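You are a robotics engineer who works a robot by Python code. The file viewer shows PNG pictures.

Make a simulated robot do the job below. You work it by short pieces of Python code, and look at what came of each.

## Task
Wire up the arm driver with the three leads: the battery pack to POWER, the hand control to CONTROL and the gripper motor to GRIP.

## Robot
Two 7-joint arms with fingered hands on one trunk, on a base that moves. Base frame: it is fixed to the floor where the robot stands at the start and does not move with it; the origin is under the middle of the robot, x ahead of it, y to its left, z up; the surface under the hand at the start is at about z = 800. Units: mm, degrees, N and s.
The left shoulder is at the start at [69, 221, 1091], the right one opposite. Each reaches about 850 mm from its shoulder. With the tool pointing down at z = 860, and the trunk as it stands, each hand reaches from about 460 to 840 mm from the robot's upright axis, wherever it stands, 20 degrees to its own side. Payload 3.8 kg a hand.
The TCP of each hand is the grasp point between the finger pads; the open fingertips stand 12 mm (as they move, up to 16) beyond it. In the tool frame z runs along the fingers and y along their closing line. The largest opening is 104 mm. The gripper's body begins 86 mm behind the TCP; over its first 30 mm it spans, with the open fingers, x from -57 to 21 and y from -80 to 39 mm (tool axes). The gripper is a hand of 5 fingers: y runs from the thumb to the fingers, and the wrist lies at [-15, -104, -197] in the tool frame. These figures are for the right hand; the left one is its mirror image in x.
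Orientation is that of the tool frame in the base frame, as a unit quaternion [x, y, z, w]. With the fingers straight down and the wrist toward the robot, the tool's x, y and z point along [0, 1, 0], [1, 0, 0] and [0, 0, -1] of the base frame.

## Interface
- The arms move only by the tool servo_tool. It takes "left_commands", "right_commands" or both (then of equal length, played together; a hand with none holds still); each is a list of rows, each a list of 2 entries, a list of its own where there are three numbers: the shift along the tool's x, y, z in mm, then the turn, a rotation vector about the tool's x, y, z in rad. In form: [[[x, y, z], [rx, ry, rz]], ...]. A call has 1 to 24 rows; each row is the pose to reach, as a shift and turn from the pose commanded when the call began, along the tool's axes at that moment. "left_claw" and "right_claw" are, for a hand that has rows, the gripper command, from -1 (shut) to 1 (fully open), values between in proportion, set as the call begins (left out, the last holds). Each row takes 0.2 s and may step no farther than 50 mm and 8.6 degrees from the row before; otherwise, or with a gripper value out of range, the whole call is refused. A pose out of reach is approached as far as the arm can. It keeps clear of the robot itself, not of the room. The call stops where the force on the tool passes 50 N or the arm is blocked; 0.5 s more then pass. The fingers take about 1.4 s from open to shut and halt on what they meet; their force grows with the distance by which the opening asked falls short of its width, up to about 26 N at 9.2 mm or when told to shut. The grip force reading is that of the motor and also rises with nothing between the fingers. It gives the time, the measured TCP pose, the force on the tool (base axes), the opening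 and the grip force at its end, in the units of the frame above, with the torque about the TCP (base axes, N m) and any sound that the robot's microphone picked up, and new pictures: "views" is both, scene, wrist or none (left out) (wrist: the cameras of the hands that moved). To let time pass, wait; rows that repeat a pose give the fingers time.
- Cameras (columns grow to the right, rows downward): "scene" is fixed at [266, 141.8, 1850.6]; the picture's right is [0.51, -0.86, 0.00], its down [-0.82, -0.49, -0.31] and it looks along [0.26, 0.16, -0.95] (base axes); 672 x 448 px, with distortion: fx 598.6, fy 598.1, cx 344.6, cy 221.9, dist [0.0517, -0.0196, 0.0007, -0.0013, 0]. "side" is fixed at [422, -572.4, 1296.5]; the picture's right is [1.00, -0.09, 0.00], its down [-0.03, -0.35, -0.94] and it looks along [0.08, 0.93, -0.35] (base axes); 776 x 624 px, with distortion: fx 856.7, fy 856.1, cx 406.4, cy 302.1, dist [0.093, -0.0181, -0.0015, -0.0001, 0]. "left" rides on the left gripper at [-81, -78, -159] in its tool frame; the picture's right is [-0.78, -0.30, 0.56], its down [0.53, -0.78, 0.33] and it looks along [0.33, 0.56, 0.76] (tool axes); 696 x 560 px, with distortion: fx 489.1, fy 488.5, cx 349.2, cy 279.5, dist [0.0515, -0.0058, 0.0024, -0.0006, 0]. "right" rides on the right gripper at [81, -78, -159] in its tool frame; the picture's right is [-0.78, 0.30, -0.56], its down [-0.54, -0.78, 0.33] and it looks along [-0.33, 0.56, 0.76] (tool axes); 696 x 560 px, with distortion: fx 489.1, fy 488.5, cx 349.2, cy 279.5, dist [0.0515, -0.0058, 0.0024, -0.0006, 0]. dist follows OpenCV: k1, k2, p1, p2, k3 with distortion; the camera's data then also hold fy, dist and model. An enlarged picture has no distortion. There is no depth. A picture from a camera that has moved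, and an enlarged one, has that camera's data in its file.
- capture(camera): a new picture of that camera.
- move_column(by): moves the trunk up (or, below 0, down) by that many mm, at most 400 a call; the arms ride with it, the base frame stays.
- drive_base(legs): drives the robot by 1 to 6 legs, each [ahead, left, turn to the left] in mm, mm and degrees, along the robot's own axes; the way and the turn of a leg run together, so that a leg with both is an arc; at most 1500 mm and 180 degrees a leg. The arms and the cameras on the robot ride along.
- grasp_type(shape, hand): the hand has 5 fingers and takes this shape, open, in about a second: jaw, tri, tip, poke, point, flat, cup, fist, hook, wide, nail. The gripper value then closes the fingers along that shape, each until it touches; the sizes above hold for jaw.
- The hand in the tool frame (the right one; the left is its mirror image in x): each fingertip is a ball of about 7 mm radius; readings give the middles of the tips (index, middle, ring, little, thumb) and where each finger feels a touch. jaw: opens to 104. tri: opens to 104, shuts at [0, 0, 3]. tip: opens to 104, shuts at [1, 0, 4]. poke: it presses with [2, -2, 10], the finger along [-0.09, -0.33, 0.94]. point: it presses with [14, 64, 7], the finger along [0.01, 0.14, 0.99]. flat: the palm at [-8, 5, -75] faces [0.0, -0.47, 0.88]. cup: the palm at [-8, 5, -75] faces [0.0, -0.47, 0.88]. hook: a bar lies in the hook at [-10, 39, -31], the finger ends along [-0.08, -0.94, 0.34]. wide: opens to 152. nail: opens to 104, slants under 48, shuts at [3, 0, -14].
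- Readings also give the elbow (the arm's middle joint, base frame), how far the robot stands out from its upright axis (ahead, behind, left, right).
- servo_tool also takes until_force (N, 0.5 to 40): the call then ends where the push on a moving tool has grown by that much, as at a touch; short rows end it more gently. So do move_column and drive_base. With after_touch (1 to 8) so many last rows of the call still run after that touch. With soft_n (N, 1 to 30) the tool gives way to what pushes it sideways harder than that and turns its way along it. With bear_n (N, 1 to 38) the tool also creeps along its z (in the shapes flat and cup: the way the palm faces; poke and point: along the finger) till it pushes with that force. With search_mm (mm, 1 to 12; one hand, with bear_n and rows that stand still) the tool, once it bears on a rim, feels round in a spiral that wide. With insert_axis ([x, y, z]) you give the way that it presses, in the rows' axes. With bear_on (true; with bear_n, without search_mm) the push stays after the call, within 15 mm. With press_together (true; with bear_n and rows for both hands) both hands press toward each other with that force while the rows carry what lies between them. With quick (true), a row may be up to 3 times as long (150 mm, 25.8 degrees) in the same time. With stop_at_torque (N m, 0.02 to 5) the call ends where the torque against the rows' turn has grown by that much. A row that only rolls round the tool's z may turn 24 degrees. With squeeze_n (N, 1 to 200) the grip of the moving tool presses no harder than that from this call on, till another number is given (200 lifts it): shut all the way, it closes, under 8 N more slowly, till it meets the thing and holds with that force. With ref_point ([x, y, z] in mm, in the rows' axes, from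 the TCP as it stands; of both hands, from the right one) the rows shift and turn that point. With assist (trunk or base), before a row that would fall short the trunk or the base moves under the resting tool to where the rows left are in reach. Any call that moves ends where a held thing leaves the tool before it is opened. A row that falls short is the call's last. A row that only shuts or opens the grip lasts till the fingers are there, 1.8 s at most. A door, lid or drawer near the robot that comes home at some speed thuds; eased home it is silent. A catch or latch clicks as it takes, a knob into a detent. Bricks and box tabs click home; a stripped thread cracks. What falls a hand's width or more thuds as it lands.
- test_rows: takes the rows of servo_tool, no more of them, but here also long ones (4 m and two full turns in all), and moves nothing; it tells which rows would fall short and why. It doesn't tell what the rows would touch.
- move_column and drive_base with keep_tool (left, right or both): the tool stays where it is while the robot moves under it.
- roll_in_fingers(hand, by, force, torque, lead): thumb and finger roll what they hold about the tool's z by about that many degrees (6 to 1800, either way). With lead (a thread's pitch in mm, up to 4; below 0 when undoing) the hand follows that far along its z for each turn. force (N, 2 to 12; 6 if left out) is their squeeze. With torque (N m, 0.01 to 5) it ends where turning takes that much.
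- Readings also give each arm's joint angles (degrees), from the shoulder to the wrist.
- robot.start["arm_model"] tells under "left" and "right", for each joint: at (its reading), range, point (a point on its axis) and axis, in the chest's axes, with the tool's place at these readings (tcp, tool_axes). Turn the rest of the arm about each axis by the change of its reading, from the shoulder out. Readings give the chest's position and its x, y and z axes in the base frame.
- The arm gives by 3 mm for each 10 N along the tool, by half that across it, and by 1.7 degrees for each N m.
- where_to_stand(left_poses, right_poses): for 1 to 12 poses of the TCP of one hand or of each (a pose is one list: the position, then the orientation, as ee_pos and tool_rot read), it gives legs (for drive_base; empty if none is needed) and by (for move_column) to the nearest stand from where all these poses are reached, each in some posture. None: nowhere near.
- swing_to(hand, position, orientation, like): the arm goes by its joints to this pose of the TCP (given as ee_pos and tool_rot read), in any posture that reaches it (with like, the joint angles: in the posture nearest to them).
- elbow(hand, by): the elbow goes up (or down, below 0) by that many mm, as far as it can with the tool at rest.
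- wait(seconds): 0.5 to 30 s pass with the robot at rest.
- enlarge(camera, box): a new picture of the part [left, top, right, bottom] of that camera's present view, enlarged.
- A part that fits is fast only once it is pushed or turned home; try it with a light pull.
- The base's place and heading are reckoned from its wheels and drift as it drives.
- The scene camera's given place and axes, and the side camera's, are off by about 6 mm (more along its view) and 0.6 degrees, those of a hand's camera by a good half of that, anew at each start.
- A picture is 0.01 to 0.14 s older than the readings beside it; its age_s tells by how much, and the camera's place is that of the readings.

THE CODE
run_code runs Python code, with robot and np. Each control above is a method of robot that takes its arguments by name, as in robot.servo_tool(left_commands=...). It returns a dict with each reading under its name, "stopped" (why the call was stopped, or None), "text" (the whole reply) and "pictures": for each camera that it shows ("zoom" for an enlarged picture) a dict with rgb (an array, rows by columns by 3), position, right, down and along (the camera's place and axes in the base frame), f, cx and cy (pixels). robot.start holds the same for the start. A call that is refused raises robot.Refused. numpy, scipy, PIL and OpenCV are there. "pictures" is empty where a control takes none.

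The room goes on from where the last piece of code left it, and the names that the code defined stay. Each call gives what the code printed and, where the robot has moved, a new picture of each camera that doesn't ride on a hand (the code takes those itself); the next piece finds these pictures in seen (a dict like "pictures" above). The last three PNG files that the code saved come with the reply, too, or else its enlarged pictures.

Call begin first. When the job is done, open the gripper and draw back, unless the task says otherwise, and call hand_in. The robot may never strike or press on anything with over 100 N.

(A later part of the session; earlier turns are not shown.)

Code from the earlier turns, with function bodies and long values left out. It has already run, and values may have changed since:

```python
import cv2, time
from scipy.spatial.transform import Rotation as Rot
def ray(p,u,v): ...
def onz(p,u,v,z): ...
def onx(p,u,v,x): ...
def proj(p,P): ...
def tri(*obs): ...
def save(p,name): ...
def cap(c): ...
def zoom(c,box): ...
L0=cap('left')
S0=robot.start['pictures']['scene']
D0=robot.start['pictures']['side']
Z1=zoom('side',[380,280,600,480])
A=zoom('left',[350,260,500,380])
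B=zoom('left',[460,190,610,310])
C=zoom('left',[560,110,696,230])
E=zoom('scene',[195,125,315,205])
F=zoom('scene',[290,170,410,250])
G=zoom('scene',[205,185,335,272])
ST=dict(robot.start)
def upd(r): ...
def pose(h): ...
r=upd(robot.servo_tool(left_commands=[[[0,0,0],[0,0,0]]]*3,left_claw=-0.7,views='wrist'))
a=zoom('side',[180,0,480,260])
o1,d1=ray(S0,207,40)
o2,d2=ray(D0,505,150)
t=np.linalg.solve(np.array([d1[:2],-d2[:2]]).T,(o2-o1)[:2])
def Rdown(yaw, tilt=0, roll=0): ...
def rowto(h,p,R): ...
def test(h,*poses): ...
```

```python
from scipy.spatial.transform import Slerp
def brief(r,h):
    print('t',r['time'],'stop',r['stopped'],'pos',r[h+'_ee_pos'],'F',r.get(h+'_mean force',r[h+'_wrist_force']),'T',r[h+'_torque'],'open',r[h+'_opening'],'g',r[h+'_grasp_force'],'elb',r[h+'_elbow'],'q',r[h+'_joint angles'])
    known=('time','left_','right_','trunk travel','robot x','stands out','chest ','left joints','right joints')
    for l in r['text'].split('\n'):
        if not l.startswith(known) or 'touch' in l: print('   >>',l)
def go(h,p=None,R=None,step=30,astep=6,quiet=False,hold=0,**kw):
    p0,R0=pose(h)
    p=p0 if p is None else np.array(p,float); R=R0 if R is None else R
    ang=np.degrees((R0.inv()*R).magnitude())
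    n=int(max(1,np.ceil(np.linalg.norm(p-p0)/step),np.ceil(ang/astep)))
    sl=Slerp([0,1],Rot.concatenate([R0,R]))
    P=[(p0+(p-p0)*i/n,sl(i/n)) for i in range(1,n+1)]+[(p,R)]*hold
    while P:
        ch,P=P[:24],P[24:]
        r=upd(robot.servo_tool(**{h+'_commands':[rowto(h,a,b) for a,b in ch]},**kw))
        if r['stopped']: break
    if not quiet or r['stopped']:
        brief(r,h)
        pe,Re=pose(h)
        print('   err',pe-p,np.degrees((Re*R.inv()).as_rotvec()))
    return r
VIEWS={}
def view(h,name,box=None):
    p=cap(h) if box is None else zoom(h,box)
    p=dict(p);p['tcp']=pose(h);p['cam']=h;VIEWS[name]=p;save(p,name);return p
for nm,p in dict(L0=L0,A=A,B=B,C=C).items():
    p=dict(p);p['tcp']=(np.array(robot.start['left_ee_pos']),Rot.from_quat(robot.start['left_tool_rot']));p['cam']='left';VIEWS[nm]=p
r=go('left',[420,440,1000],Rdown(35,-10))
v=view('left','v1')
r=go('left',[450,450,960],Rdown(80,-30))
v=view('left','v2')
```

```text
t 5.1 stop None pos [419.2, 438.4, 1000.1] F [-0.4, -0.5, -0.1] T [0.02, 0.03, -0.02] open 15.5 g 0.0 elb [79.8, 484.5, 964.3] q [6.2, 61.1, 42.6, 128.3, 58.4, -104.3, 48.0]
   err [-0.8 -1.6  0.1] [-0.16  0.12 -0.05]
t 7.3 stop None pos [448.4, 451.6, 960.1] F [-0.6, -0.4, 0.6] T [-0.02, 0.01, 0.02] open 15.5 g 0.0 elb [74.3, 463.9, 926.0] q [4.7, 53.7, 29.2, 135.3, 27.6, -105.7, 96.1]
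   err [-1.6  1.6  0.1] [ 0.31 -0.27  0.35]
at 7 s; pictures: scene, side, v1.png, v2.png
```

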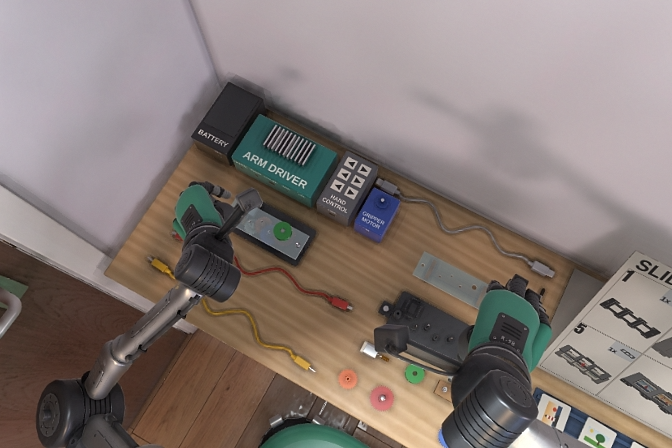

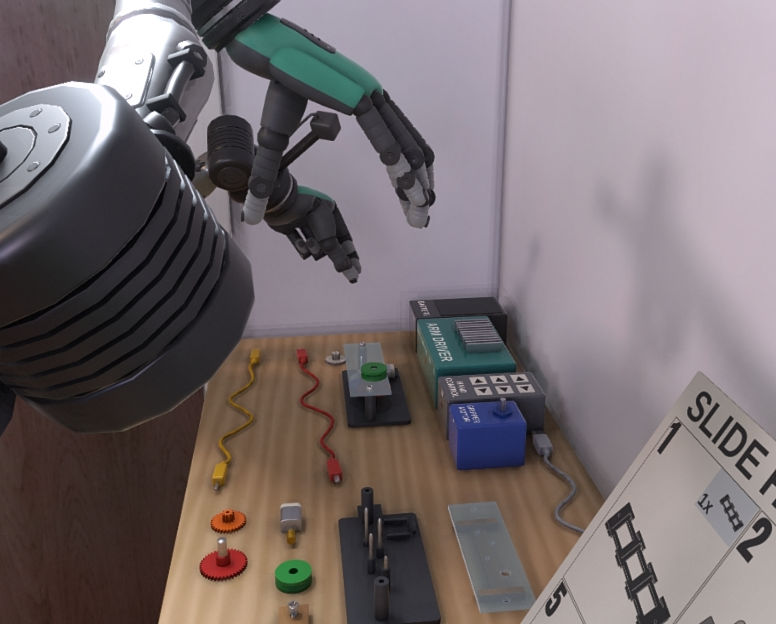

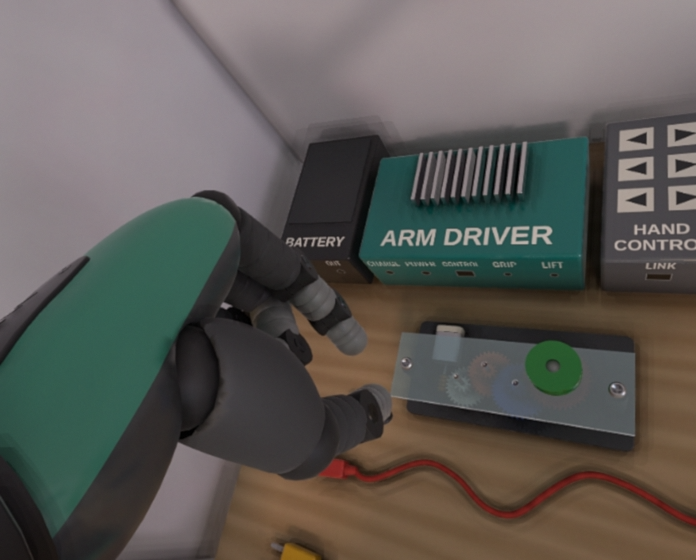

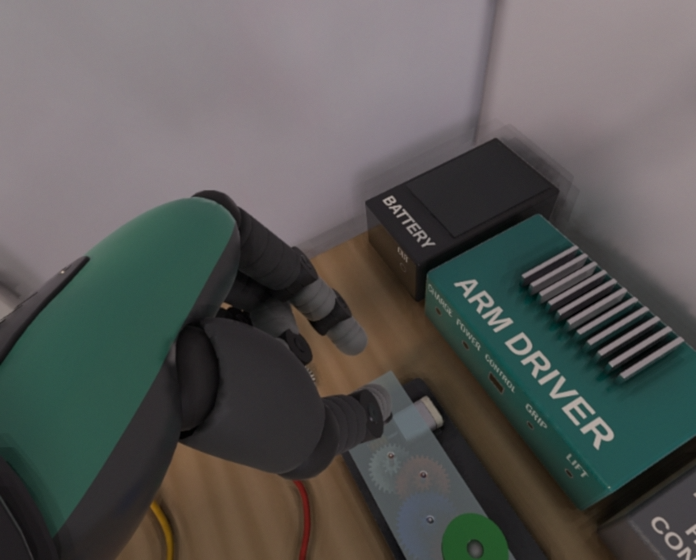

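```python
SOCK=dict(OUT=[536,571,822],CHARGE=[537,520,826],POWER=[538,487,826],CONTROL=[540,455,826],GRIP=[541,423,826],LIFT=[543,391,826],LINK=[547,329,826],IN=[550,259,826])
SOCK={k:np.array(v,float) for k,v in SOCK.items()}
def projN(p,P):
    q=np.array(P,float)-p['position']
    x,y,z=q@p['right'],q@p['down'],q@p['along']
    x=x/z;y=y/z
    if p.get('dist') is not None:
        k1,k2,p1,p2,k3=p['dist'];r2=x*x+y*y
        s=1+k1*r2+k2*r2*r2+k3*r2**3
        x,y=x*s+2*p1*x*y+p2*(r2+2*x*x),y*s+p1*(r2+2*y*y)+2*p2*x*y
    return np.stack([p['cx']+p['f']*x,p['cy']+p.get('fy',p['f'])*y],-1)
def rect(p,c,ax,ay,w,h,s):
    # picture of plane through c; ax: right, ay: down; s px per mm
    U,V=np.meshgrid((np.arange(int(w*s))-int(w*s)//2)/s,(np.arange(int(h*s))-int(h*s)//2)/s)
    P=np.array(c,float)+U[...,None]*np.array(ax,float)+V[...,None]*np.array(ay,float)
    uv=projN(p,P).astype(np.float32)
    return cv2.remap(p['rgb'],uv[...,0],uv[...,1],cv2.INTER_CUBIC)
def zat(cam,P,half=55,full=None):
    full=full or cap(cam)
    u,v=proj(full,P);H,W=full['rgb'].shape[:2]
    if not(5<u<W-5 and 5<v<H-5): return None
    hv=half*H/W
    u=np.clip(u,half,W-half);v=np.clip(v,hv,H-hv)
    z=dict(zoom(cam,[u-half,v-hv,u+half,v+hv]));z['cam']=cam
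    if cam in('left','right'): z['tcp']=pose(cam)
    return z
def findring(z,name,c=None,w=30,h=40):
    c=SOCK[name] if c is None else c
    s=8;ax=np.array([0,-1,0.]);ay=np.array([0,0,-1.])
    im=rect(z,c,ax,ay,w,h,s)
    g=cv2.cvtColor(im,cv2.COLOR_RGB2GRAY).astype(np.float32)
    best=None
    for k in (0.9,1,1.1,1.2):
        if name in('CONTROL','LINK'):
            T=np.zeros((int(12*s)+1,int(20*s)+1),np.float32);Y,X=np.mgrid[:T.shape[0],:T.shape[1]];X=(X-T.shape[1]//2)/s;Y=(Y-T.shape[0]//2)/s
            d=np.maximum(abs(X)-6.5*k,abs(Y)-3.3*k)
        else:
            rr=(2.9 if name in('OUT','CHARGE','POWER') else 2.2)*k
            T=np.zeros((int(9*s)+1,)*2,np.float32);Y,X=np.mgrid[:T.shape[0],:T.shape[1]];X=(X-T.shape[1]//2)/s;Y=(Y-T.shape[0]//2)/s
            d=np.hypot(X,Y)-rr
        T=(np.exp(-(d/0.35)**2)-0.3*(d<-0.4)).astype(np.float32)
        m=cv2.matchTemplate(g,T,cv2.TM_CCOEFF_NORMED)
        _,mx,_,loc=cv2.minMaxLoc(m)
        if best is None or mx>best[0]: best=(mx,loc[0]+T.shape[1]//2,loc[1]+T.shape[0]//2,k)
    mx,x,y,k=best
    P=c+ax*(x-im.shape[1]//2)/s+ay*(y-im.shape[0]//2)/s
    im=im.copy();cv2.drawMarker(im,(x,y),(255,255,0),cv2.MARKER_CROSS,14,1);cv2.putText(im,'%s %.2f %.1f'%(name,mx,k),(2,14),0,0.45,(255,255,255),1)
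    return mx,proj(z,P),P,im
OBS=[]
def sockets(cam,tag,names=None,thr=0.5):
    full=cap(cam);ims=[]
    for nm in names or SOCK:
        z=zat(cam,SOCK[nm],full=full)
        if z is None: continue
        mx,uv,P,im=findring(z,nm);ims.append(im)
        print(tag,nm,round(mx,2),P)
        if mx>thr: OBS.append(dict(tag=tag,name=nm,pic=z,uv=uv,score=mx))
    out=np.hstack(ims);save(out,'s_'+tag);return out
o=sockets('left','v2')
o=sockets('side','side')
o=sockets('scene','scene')
```

```text
v2 OUT 0.8 [536.   561.12 832.5 ]
v2 CHARGE 0.85 [537.   514.25 835.  ]
v2 POWER 0.87 [538.   483.12 835.88]
v2 CONTROL 0.42 [540.   453.   835.12]
v2 GRIP 0.86 [541.   421.75 834.88]
v2 LIFT 0.86 [543.   390.88 833.  ]
side OUT 0.27 [536.   578.   834.88]
side CHARGE 0.5 [537.  529.  820.5]
side POWER 0.51 [538.   493.25 822.12]
side CONTROL 0.24 [540.   452.12 831.75]
side GRIP 0.57 [541.   430.75 821.25]
side LIFT 0.32 [543.   397.62 837.75]
side LINK 0.24 [547.   325.88 837.5 ]
side IN 0.22 [550.   269.5  830.75]
scene OUT 0.23 [536.   572.25 833.75]
scene CHARGE 0.29 [537.   530.5  818.12]
scene POWER 0.2 [538.   476.88 821.12]
scene CONTROL 0.35 [540.   450.12 817.75]
scene GRIP 0.18 [541.  424.  841.5]
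scene LIFT 0.42 [543.   395.62 841.5 ]
scene LINK 0.25 [547.   334.   837.88]
scene IN 0.82 [550.   265.25 834.62]
at 7 s; pictures: s_v2.png, s_side.png, s_scene.png
```

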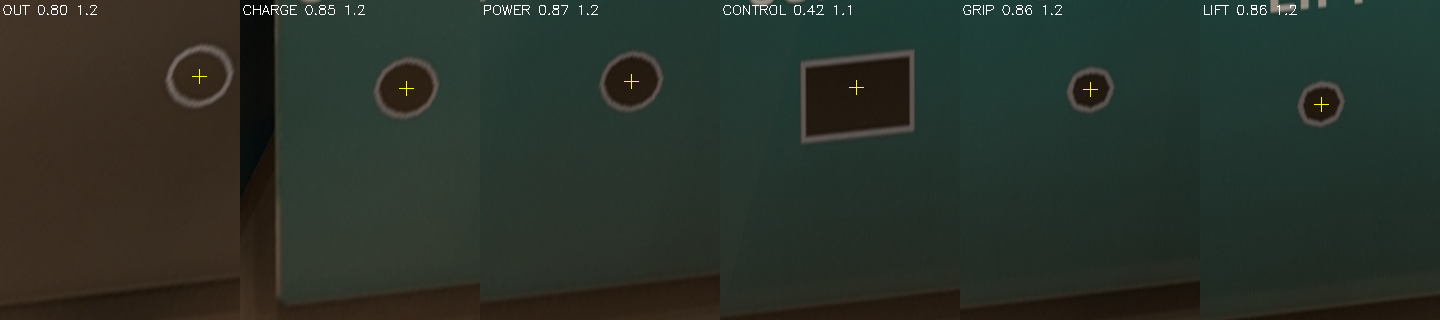

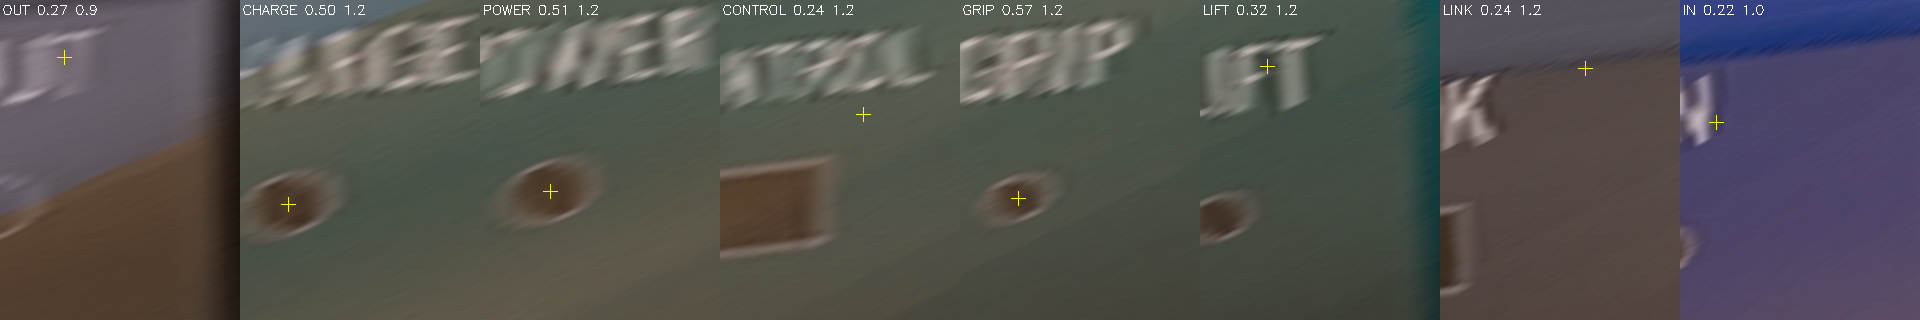

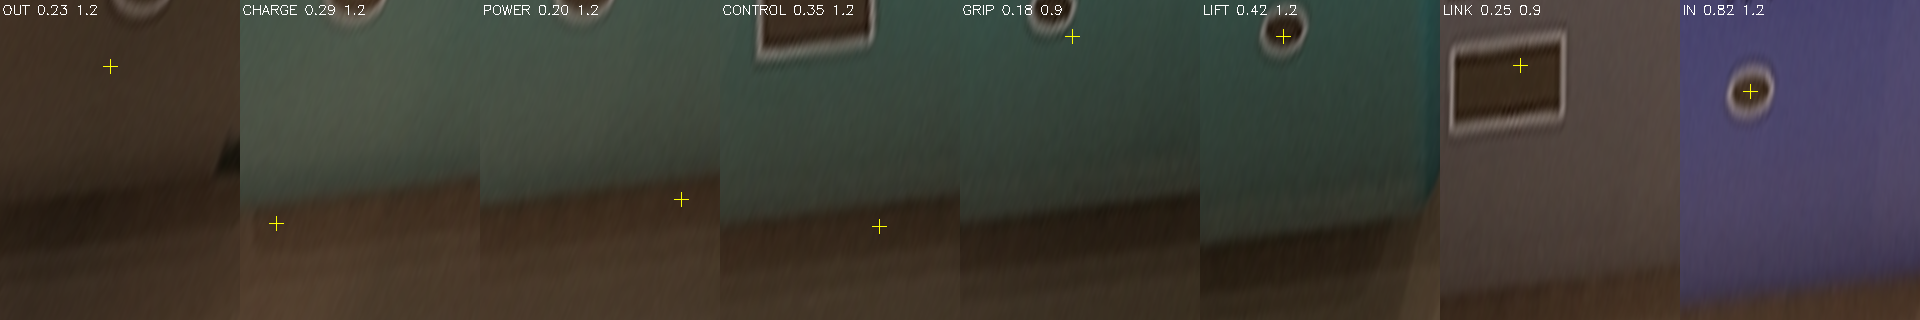

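```python
FA={k:np.radians(2.0) for k in SOCK}
def findring(z,name,c=None,w=30,h=40):
    c=SOCK[name] if c is None else c
    s=8;a=FA[name];ax=np.array([np.sin(a),-np.cos(a),0.]);ay=np.array([0,0,-1.])
    im=rect(z,c,ax,ay,w,h,s)
    g=cv2.cvtColor(im,cv2.COLOR_RGB2GRAY).astype(np.float32)
    best=None
    for k in (0.9,0.95,1,1.05,1.1):
        if name in('CONTROL','LINK'):
            T=np.zeros((int(14*s)+1,int(18*s)+1),np.float32);Y,X=np.mgrid[:T.shape[0],:T.shape[1]];X=(X-T.shape[1]//2)/s;Y=(Y-T.shape[0]//2)/s
            d=np.maximum(abs(X)-6.8,abs(Y)-4.8*k)
        else:
            rr=(3.55 if name in('OUT','CHARGE','POWER') else 2.55)*k
            T=np.zeros((int(10*s)+1,)*2,np.float32);Y,X=np.mgrid[:T.shape[0],:T.shape[1]];X=(X-T.shape[1]//2)/s;Y=(Y-T.shape[0]//2)/s
            d=np.hypot(X,Y)-rr
        T=(np.exp(-(d/0.4)**2)-0.3*(d<-0.4)).astype(np.float32)
        m=cv2.matchTemplate(g,T,cv2.TM_CCOEFF_NORMED)
        _,mx,_,loc=cv2.minMaxLoc(m)
        if best is None or mx>best[0]: best=(mx,loc[0]+T.shape[1]//2,loc[1]+T.shape[0]//2,k)
    mx,x,y,k=best
    P=c+ax*(x-im.shape[1]//2)/s+ay*(y-im.shape[0]//2)/s
    im=im.copy();cv2.drawMarker(im,(x,y),(255,255,0),cv2.MARKER_CROSS,14,1);cv2.putText(im,'%s %.2f %.2f'%(name,mx,k),(2,14),0,0.45,(255,255,255),1)
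    return mx,proj(z,P),P,im
OBS=[]
def sockets(cam,tag,names=None,thr=0.55,off=(0,0,0),**kw):
    full=cap(cam);ims=[]
    for nm in names or SOCK:
        z=zat(cam,SOCK[nm],full=full)
        if z is None: continue
        mx,uv,P,im=findring(z,nm,SOCK[nm]+off,**kw);ims.append(im)
        if mx>thr: OBS.append(dict(tag=tag,name=nm,pic=z,uv=uv,score=mx))
    out=np.hstack(ims);return np.pad(out,((0,0),(0,1920-out.shape[1]),(0,0)))
for k in SOCK: SOCK[k][2]+=5
os_=[sockets('left','v2'),sockets('side','side',off=(0,12,-10)),sockets('scene','scene',off=(0,3,10))]
r=go('left',[440,330,920],Rdown(70,-50),hold=1);view('left','v3');os_.append(sockets('left','v3'))
r=go('left',[400,400,930],Rdown(20,-20,20),hold=1);view('left','v4');os_.append(sockets('left','v4'))
save(np.vstack(os_),'socks')
```

```text
t 8.2 stop None pos [447.5, 402.3, 946.0] F [0.3, -0.3, 0.5] T [0.01, -0.01, -0.01] open 15.5 g 0.0 elb [50.3, 443.8, 898.4] q [-1.9, 46.6, 28.5, 144.0, 22.4, -98.5, 99.6]
   >> left hand out of reach, approached as far as the arm can: row 3 (row 3: joint 4 at its end (1 is at the shoulder); short by 27.0 mm and 5.0 degrees)
   err [ 7.5 72.3 26. ] [ 3.49 11.63  5.99]
t 11.2 stop None pos [400.8, 401.3, 928.5] F [0.0, -0.4, -0.1] T [0.0, -0.02, -0.01] open 15.5 g 0.1 elb [65.7, 477.3, 951.5] q [1.4, 58.1, 38.9, 116.9, 79.3, -100.7, 33.3]
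   err [ 0.8  1.3 -1.5] [-0.53  0.23 -0.07]
at 11 s; pictures: scene, side, v3.png, v4.png, socks.png
```

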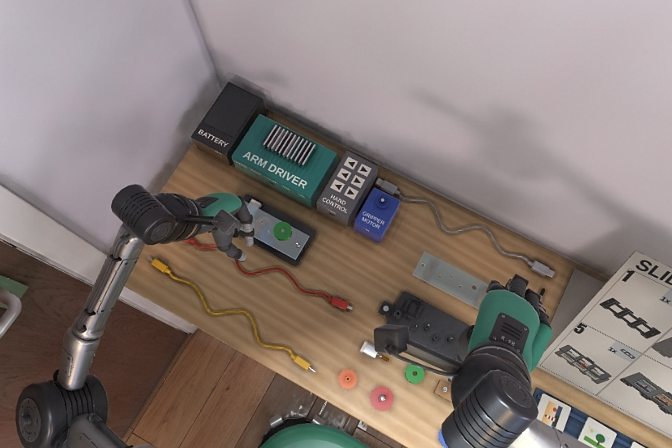

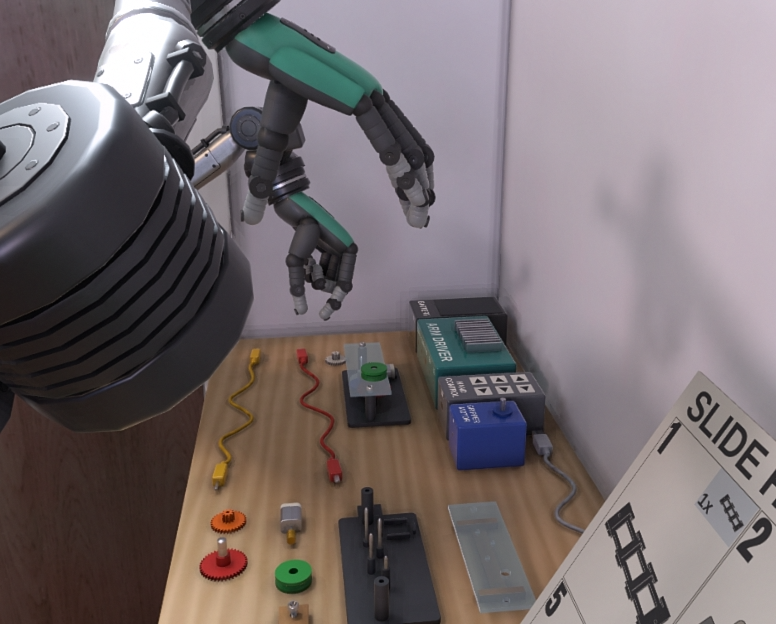

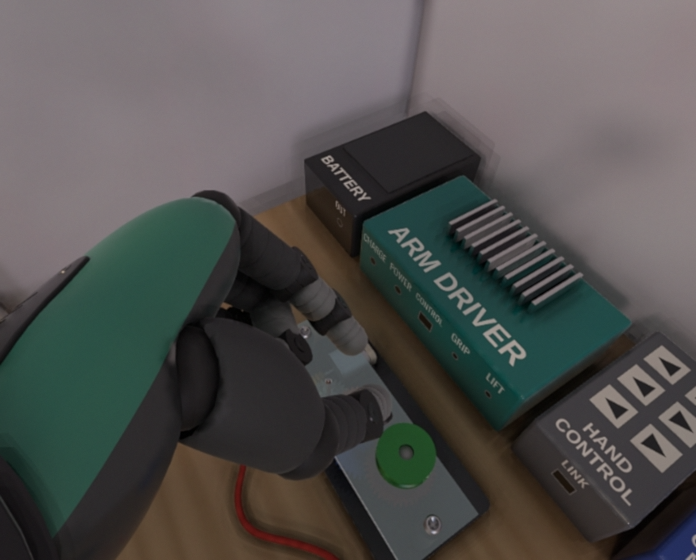

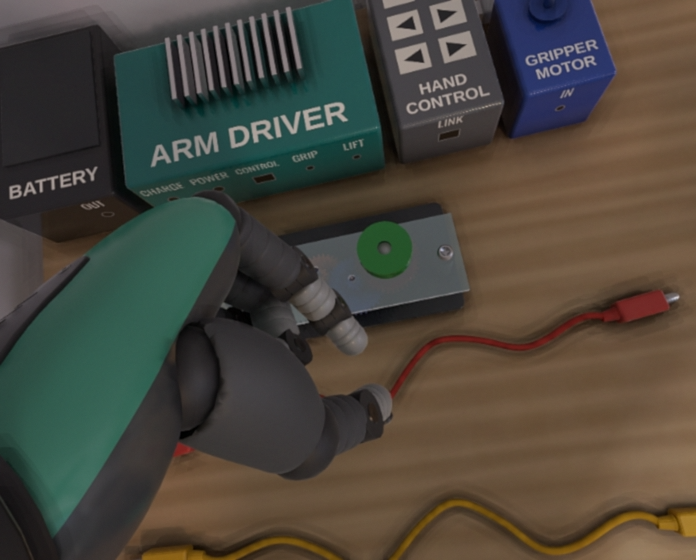

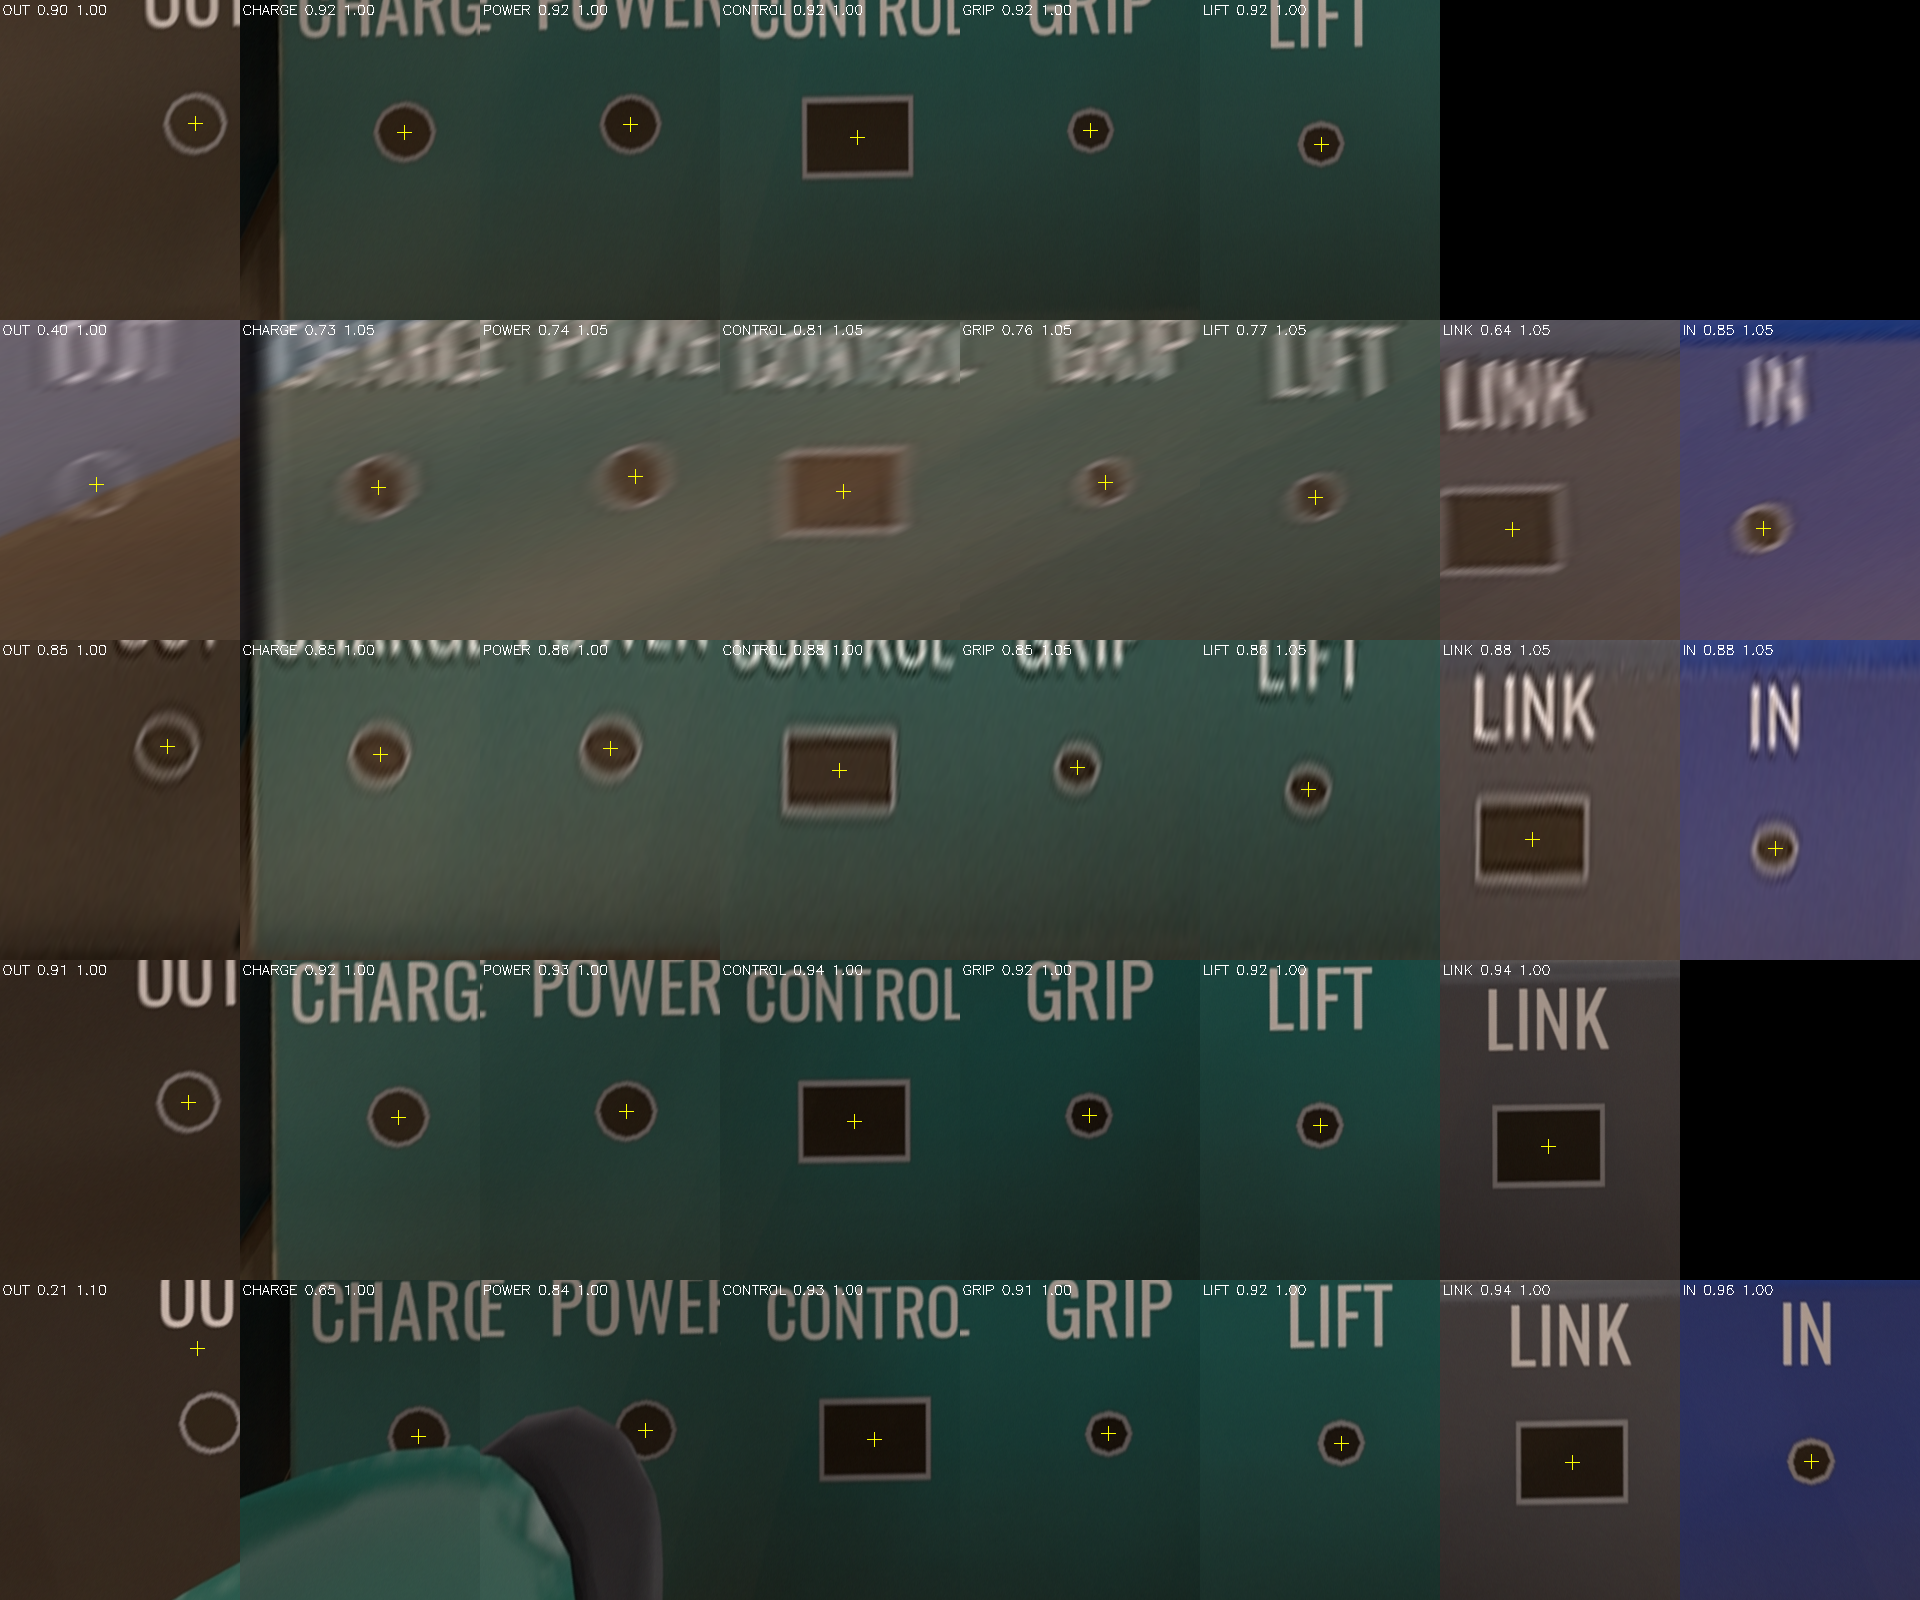

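```python
def P7(p,R): return list(map(float,p))+R.as_quat().tolist()
poses=[P7([297,251,797],Rdown(0,-10)),P7([297,251,900],Rdown(0,-10)),P7([419,242,797],Rdown(0,-10)),P7([515,565,826],Rdown(92,-10)),P7([515,260,826],Rdown(92,-10)),P7([400,300,900],Rdown(92,-10)),P7([655,-30,797],Rdown(0,-10,-20))]
r=robot.where_to_stand(left_poses=poses);print(r['text'])
r=robot.where_to_stand(left_poses=poses[:-1]);print(r['text'])
print(Rdown(0,0,-20).as_matrix())
```

```text
legs: [[0.0, -150.0, 0.0]]
by: 0.0
legs: [[0.0, -150.0, 0.0]]
by: 0.0
[[ 0.    0.94  0.34]
 [ 1.    0.    0.  ]
 [ 0.    0.34 -0.94]]
at 11 s; pictures: scene, side
```

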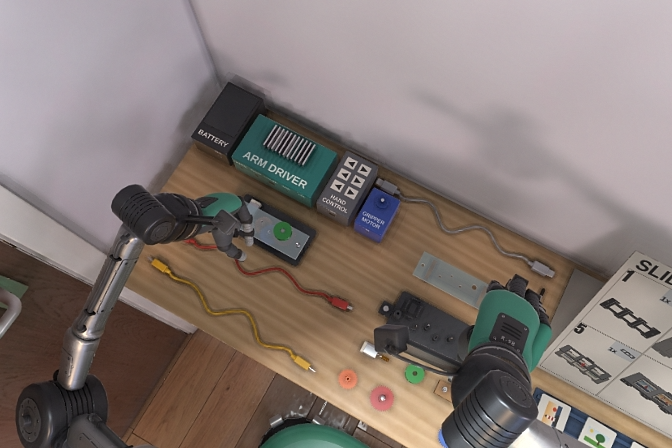

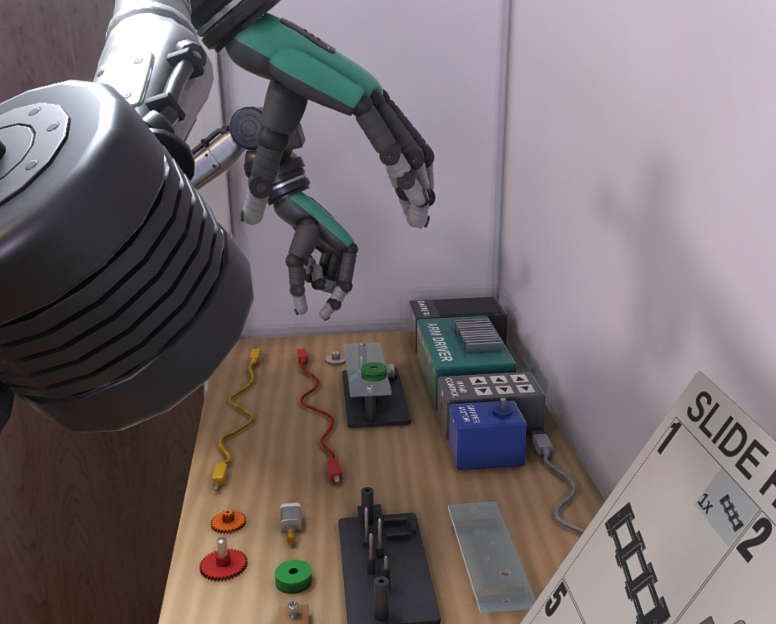

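```python
r=go('left',[430,420,1000],Rdown(30,-10))
r=upd(robot.drive_base(legs=[[-110,0,0]]));print(r['text'])
```

```text
t 12.7 stop None pos [430.6, 418.9, 1000.8] F [0.5, -0.4, -0.1] T [-0.04, -0.01, 0.0] open 15.5 g 0.0 elb [74.1, 494.0, 982.8] q [3.4, 64.9, 41.7, 128.0, 62.7, -98.9, 48.2]
   err [ 0.6 -1.1  0.8] [-0.16  0.01 -0.24]
time: 14.3
left_ee_pos: [317.4, 419.8, 1001.3]
left_tool_rot: [0.496, 0.864, -0.042, 0.078]
left_wrist_force: [0.2, 1.1, -0.6]
left_torque: [0.03, -0.03, 0.0]
left_opening: 15.5
left_grasp_force: 0.0
left_shape: tip
left_fingertips: [[-1.2, 14.2, 3.9], [8.7, -3.4, -47.2], [25.1, -6.7, -55.7], [36.3, -7.9, -61.8], [-0.2, -15.3, 3.5]]
left_joint angles: [3.3, 64.8, 41.7, 128.3, 62.1, -98.9, 48.6]
left_elbow: [-37.3, 493.5, 985.5]
right_ee_pos: [313.2, 49.8, 1139.2]
right_tool_rot: [0.706, 0.708, 0.001, 0.0]
right_wrist_force: [-0.4, 0.2, -0.5]
right_torque: [0.0, -0.04, 0.01]
right_opening: 104.0
right_grasp_force: 0.1
right_shape: jaw
right_fingertips: [[5.7, 58.2, 3.2], [-11.5, 58.2, 3.8], [-28.8, 59.0, -0.1], [-42.8, 56.7, -19.1], [-0.1, -58.7, 1.5]]
right_joint angles: [121.6, 14.2, -66.3, 102.6, -103.2, 111.9, -97.7]
right_elbow: [227.0, -265.1, 1200.1]
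trunk travel left (down, up): [-175.0, 281.0]
robot x, y, heading: [-113.1, -0.7, -0.0]
stands out: [502.0, 354.0, 566.0, 329.0]
chest position: [-83.5, -0.7, 1100.4]
chest axes: [[0.9789, 0.0016, -0.2041], [-0.0017, 1.0, -0.0001], [0.2041, 0.0004, 0.9789]]
at 14 s; pictures: scene, side
```

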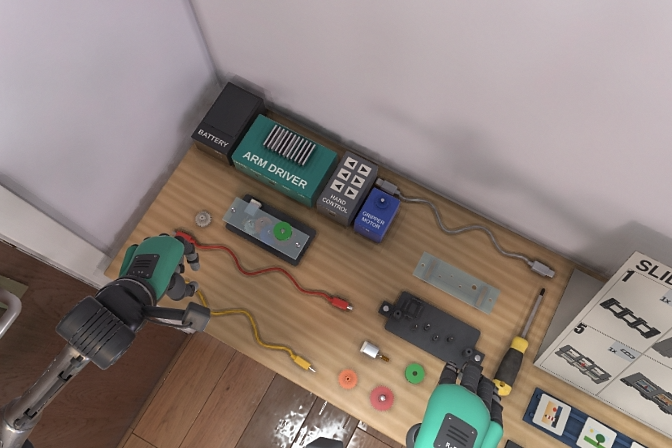

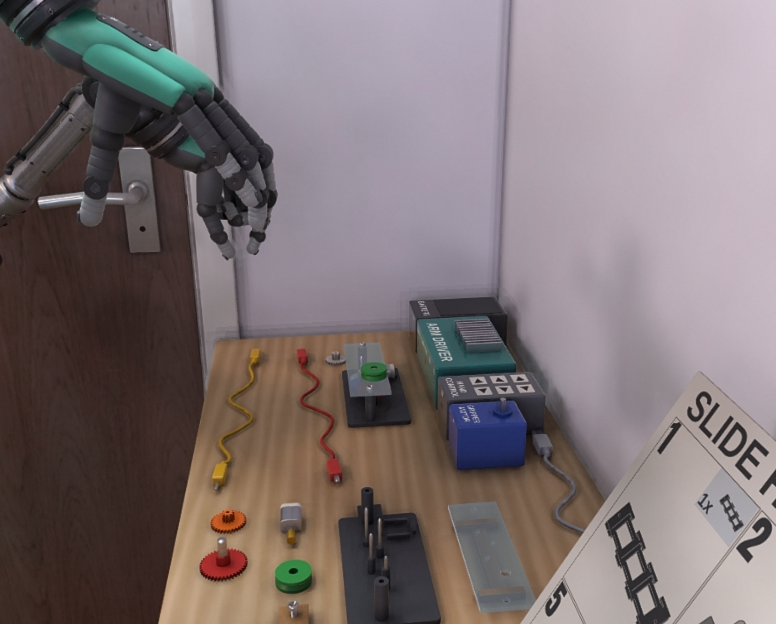

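```python
for o in OBS: o['stand']=0
n0=len(OBS)
SOCK['OUT'][1]=562;SOCK['CHARGE'][1]=515;SOCK['POWER'][1]=484
for k in SOCK: SOCK[k][2]=834
r=upd(robot.elbow(hand='left',by=-60));brief(r,'left')
os_=[]
r=go('left',[370,380,960],Rdown(20,-25,-15),hold=1);view('left','v5');os_.append(sockets('left','v5'))
r=go('left',[440,330,920],Rdown(70,-50),hold=1);view('left','v6');os_.append(sockets('left','v6'))
r=go('left',[460,230,930],Rdown(85,-30),hold=1);view('left','v7');os_.append(sockets('left','v7'))
save(np.vstack(os_),'socks')
```

```text
t 15.3 stop None pos [319.1, 420.7, 1000.8] F [0.5, 0.2, -0.2] T [0.01, -0.02, -0.04] open 15.5 g 0.1 elb [19.4, 452.5, 922.2] q [24.0, 49.3, 31.3, 128.2, 48.8, -113.1, 38.4]
t 16.6 stop None pos [369.5, 380.6, 958.2] F [1.3, -0.7, 0.0] T [0.02, -0.02, 0.01] open 15.5 g 0.0 elb [-18.5, 396.7, 858.3] q [11.5, 33.1, 33.6, 132.8, 44.0, -86.0, 33.2]
   err [-0.5  0.6 -1.8] [ 0.45  0.1  -0.02]
t 19.6 stop None pos [440.1, 329.2, 922.1] F [-0.2, 0.5, 0.2] T [-0.01, -0.03, -0.01] open 15.5 g 0.0 elb [13.1, 291.7, 812.2] q [17.1, 13.0, 8.8, 132.1, -5.5, -82.5, 81.6]
   err [ 0.1 -0.8  2.1] [-0.13 -0.24 -0.26]
t 21.3 stop None pos [459.7, 230.0, 929.0] F [0.1, 0.1, 0.2] T [-0.03, -0.03, 0.0] open 15.5 g 0.1 elb [127.7, 213.8, 855.1] q [42.0, -0.1, -14.5, 113.1, -37.8, -114.9, 84.4]
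   err [-0.3  0.  -1. ] [-0.24  0.21  0.19]
at 21 s; pictures: scene, side, v6.png, v7.png, socks.png
```

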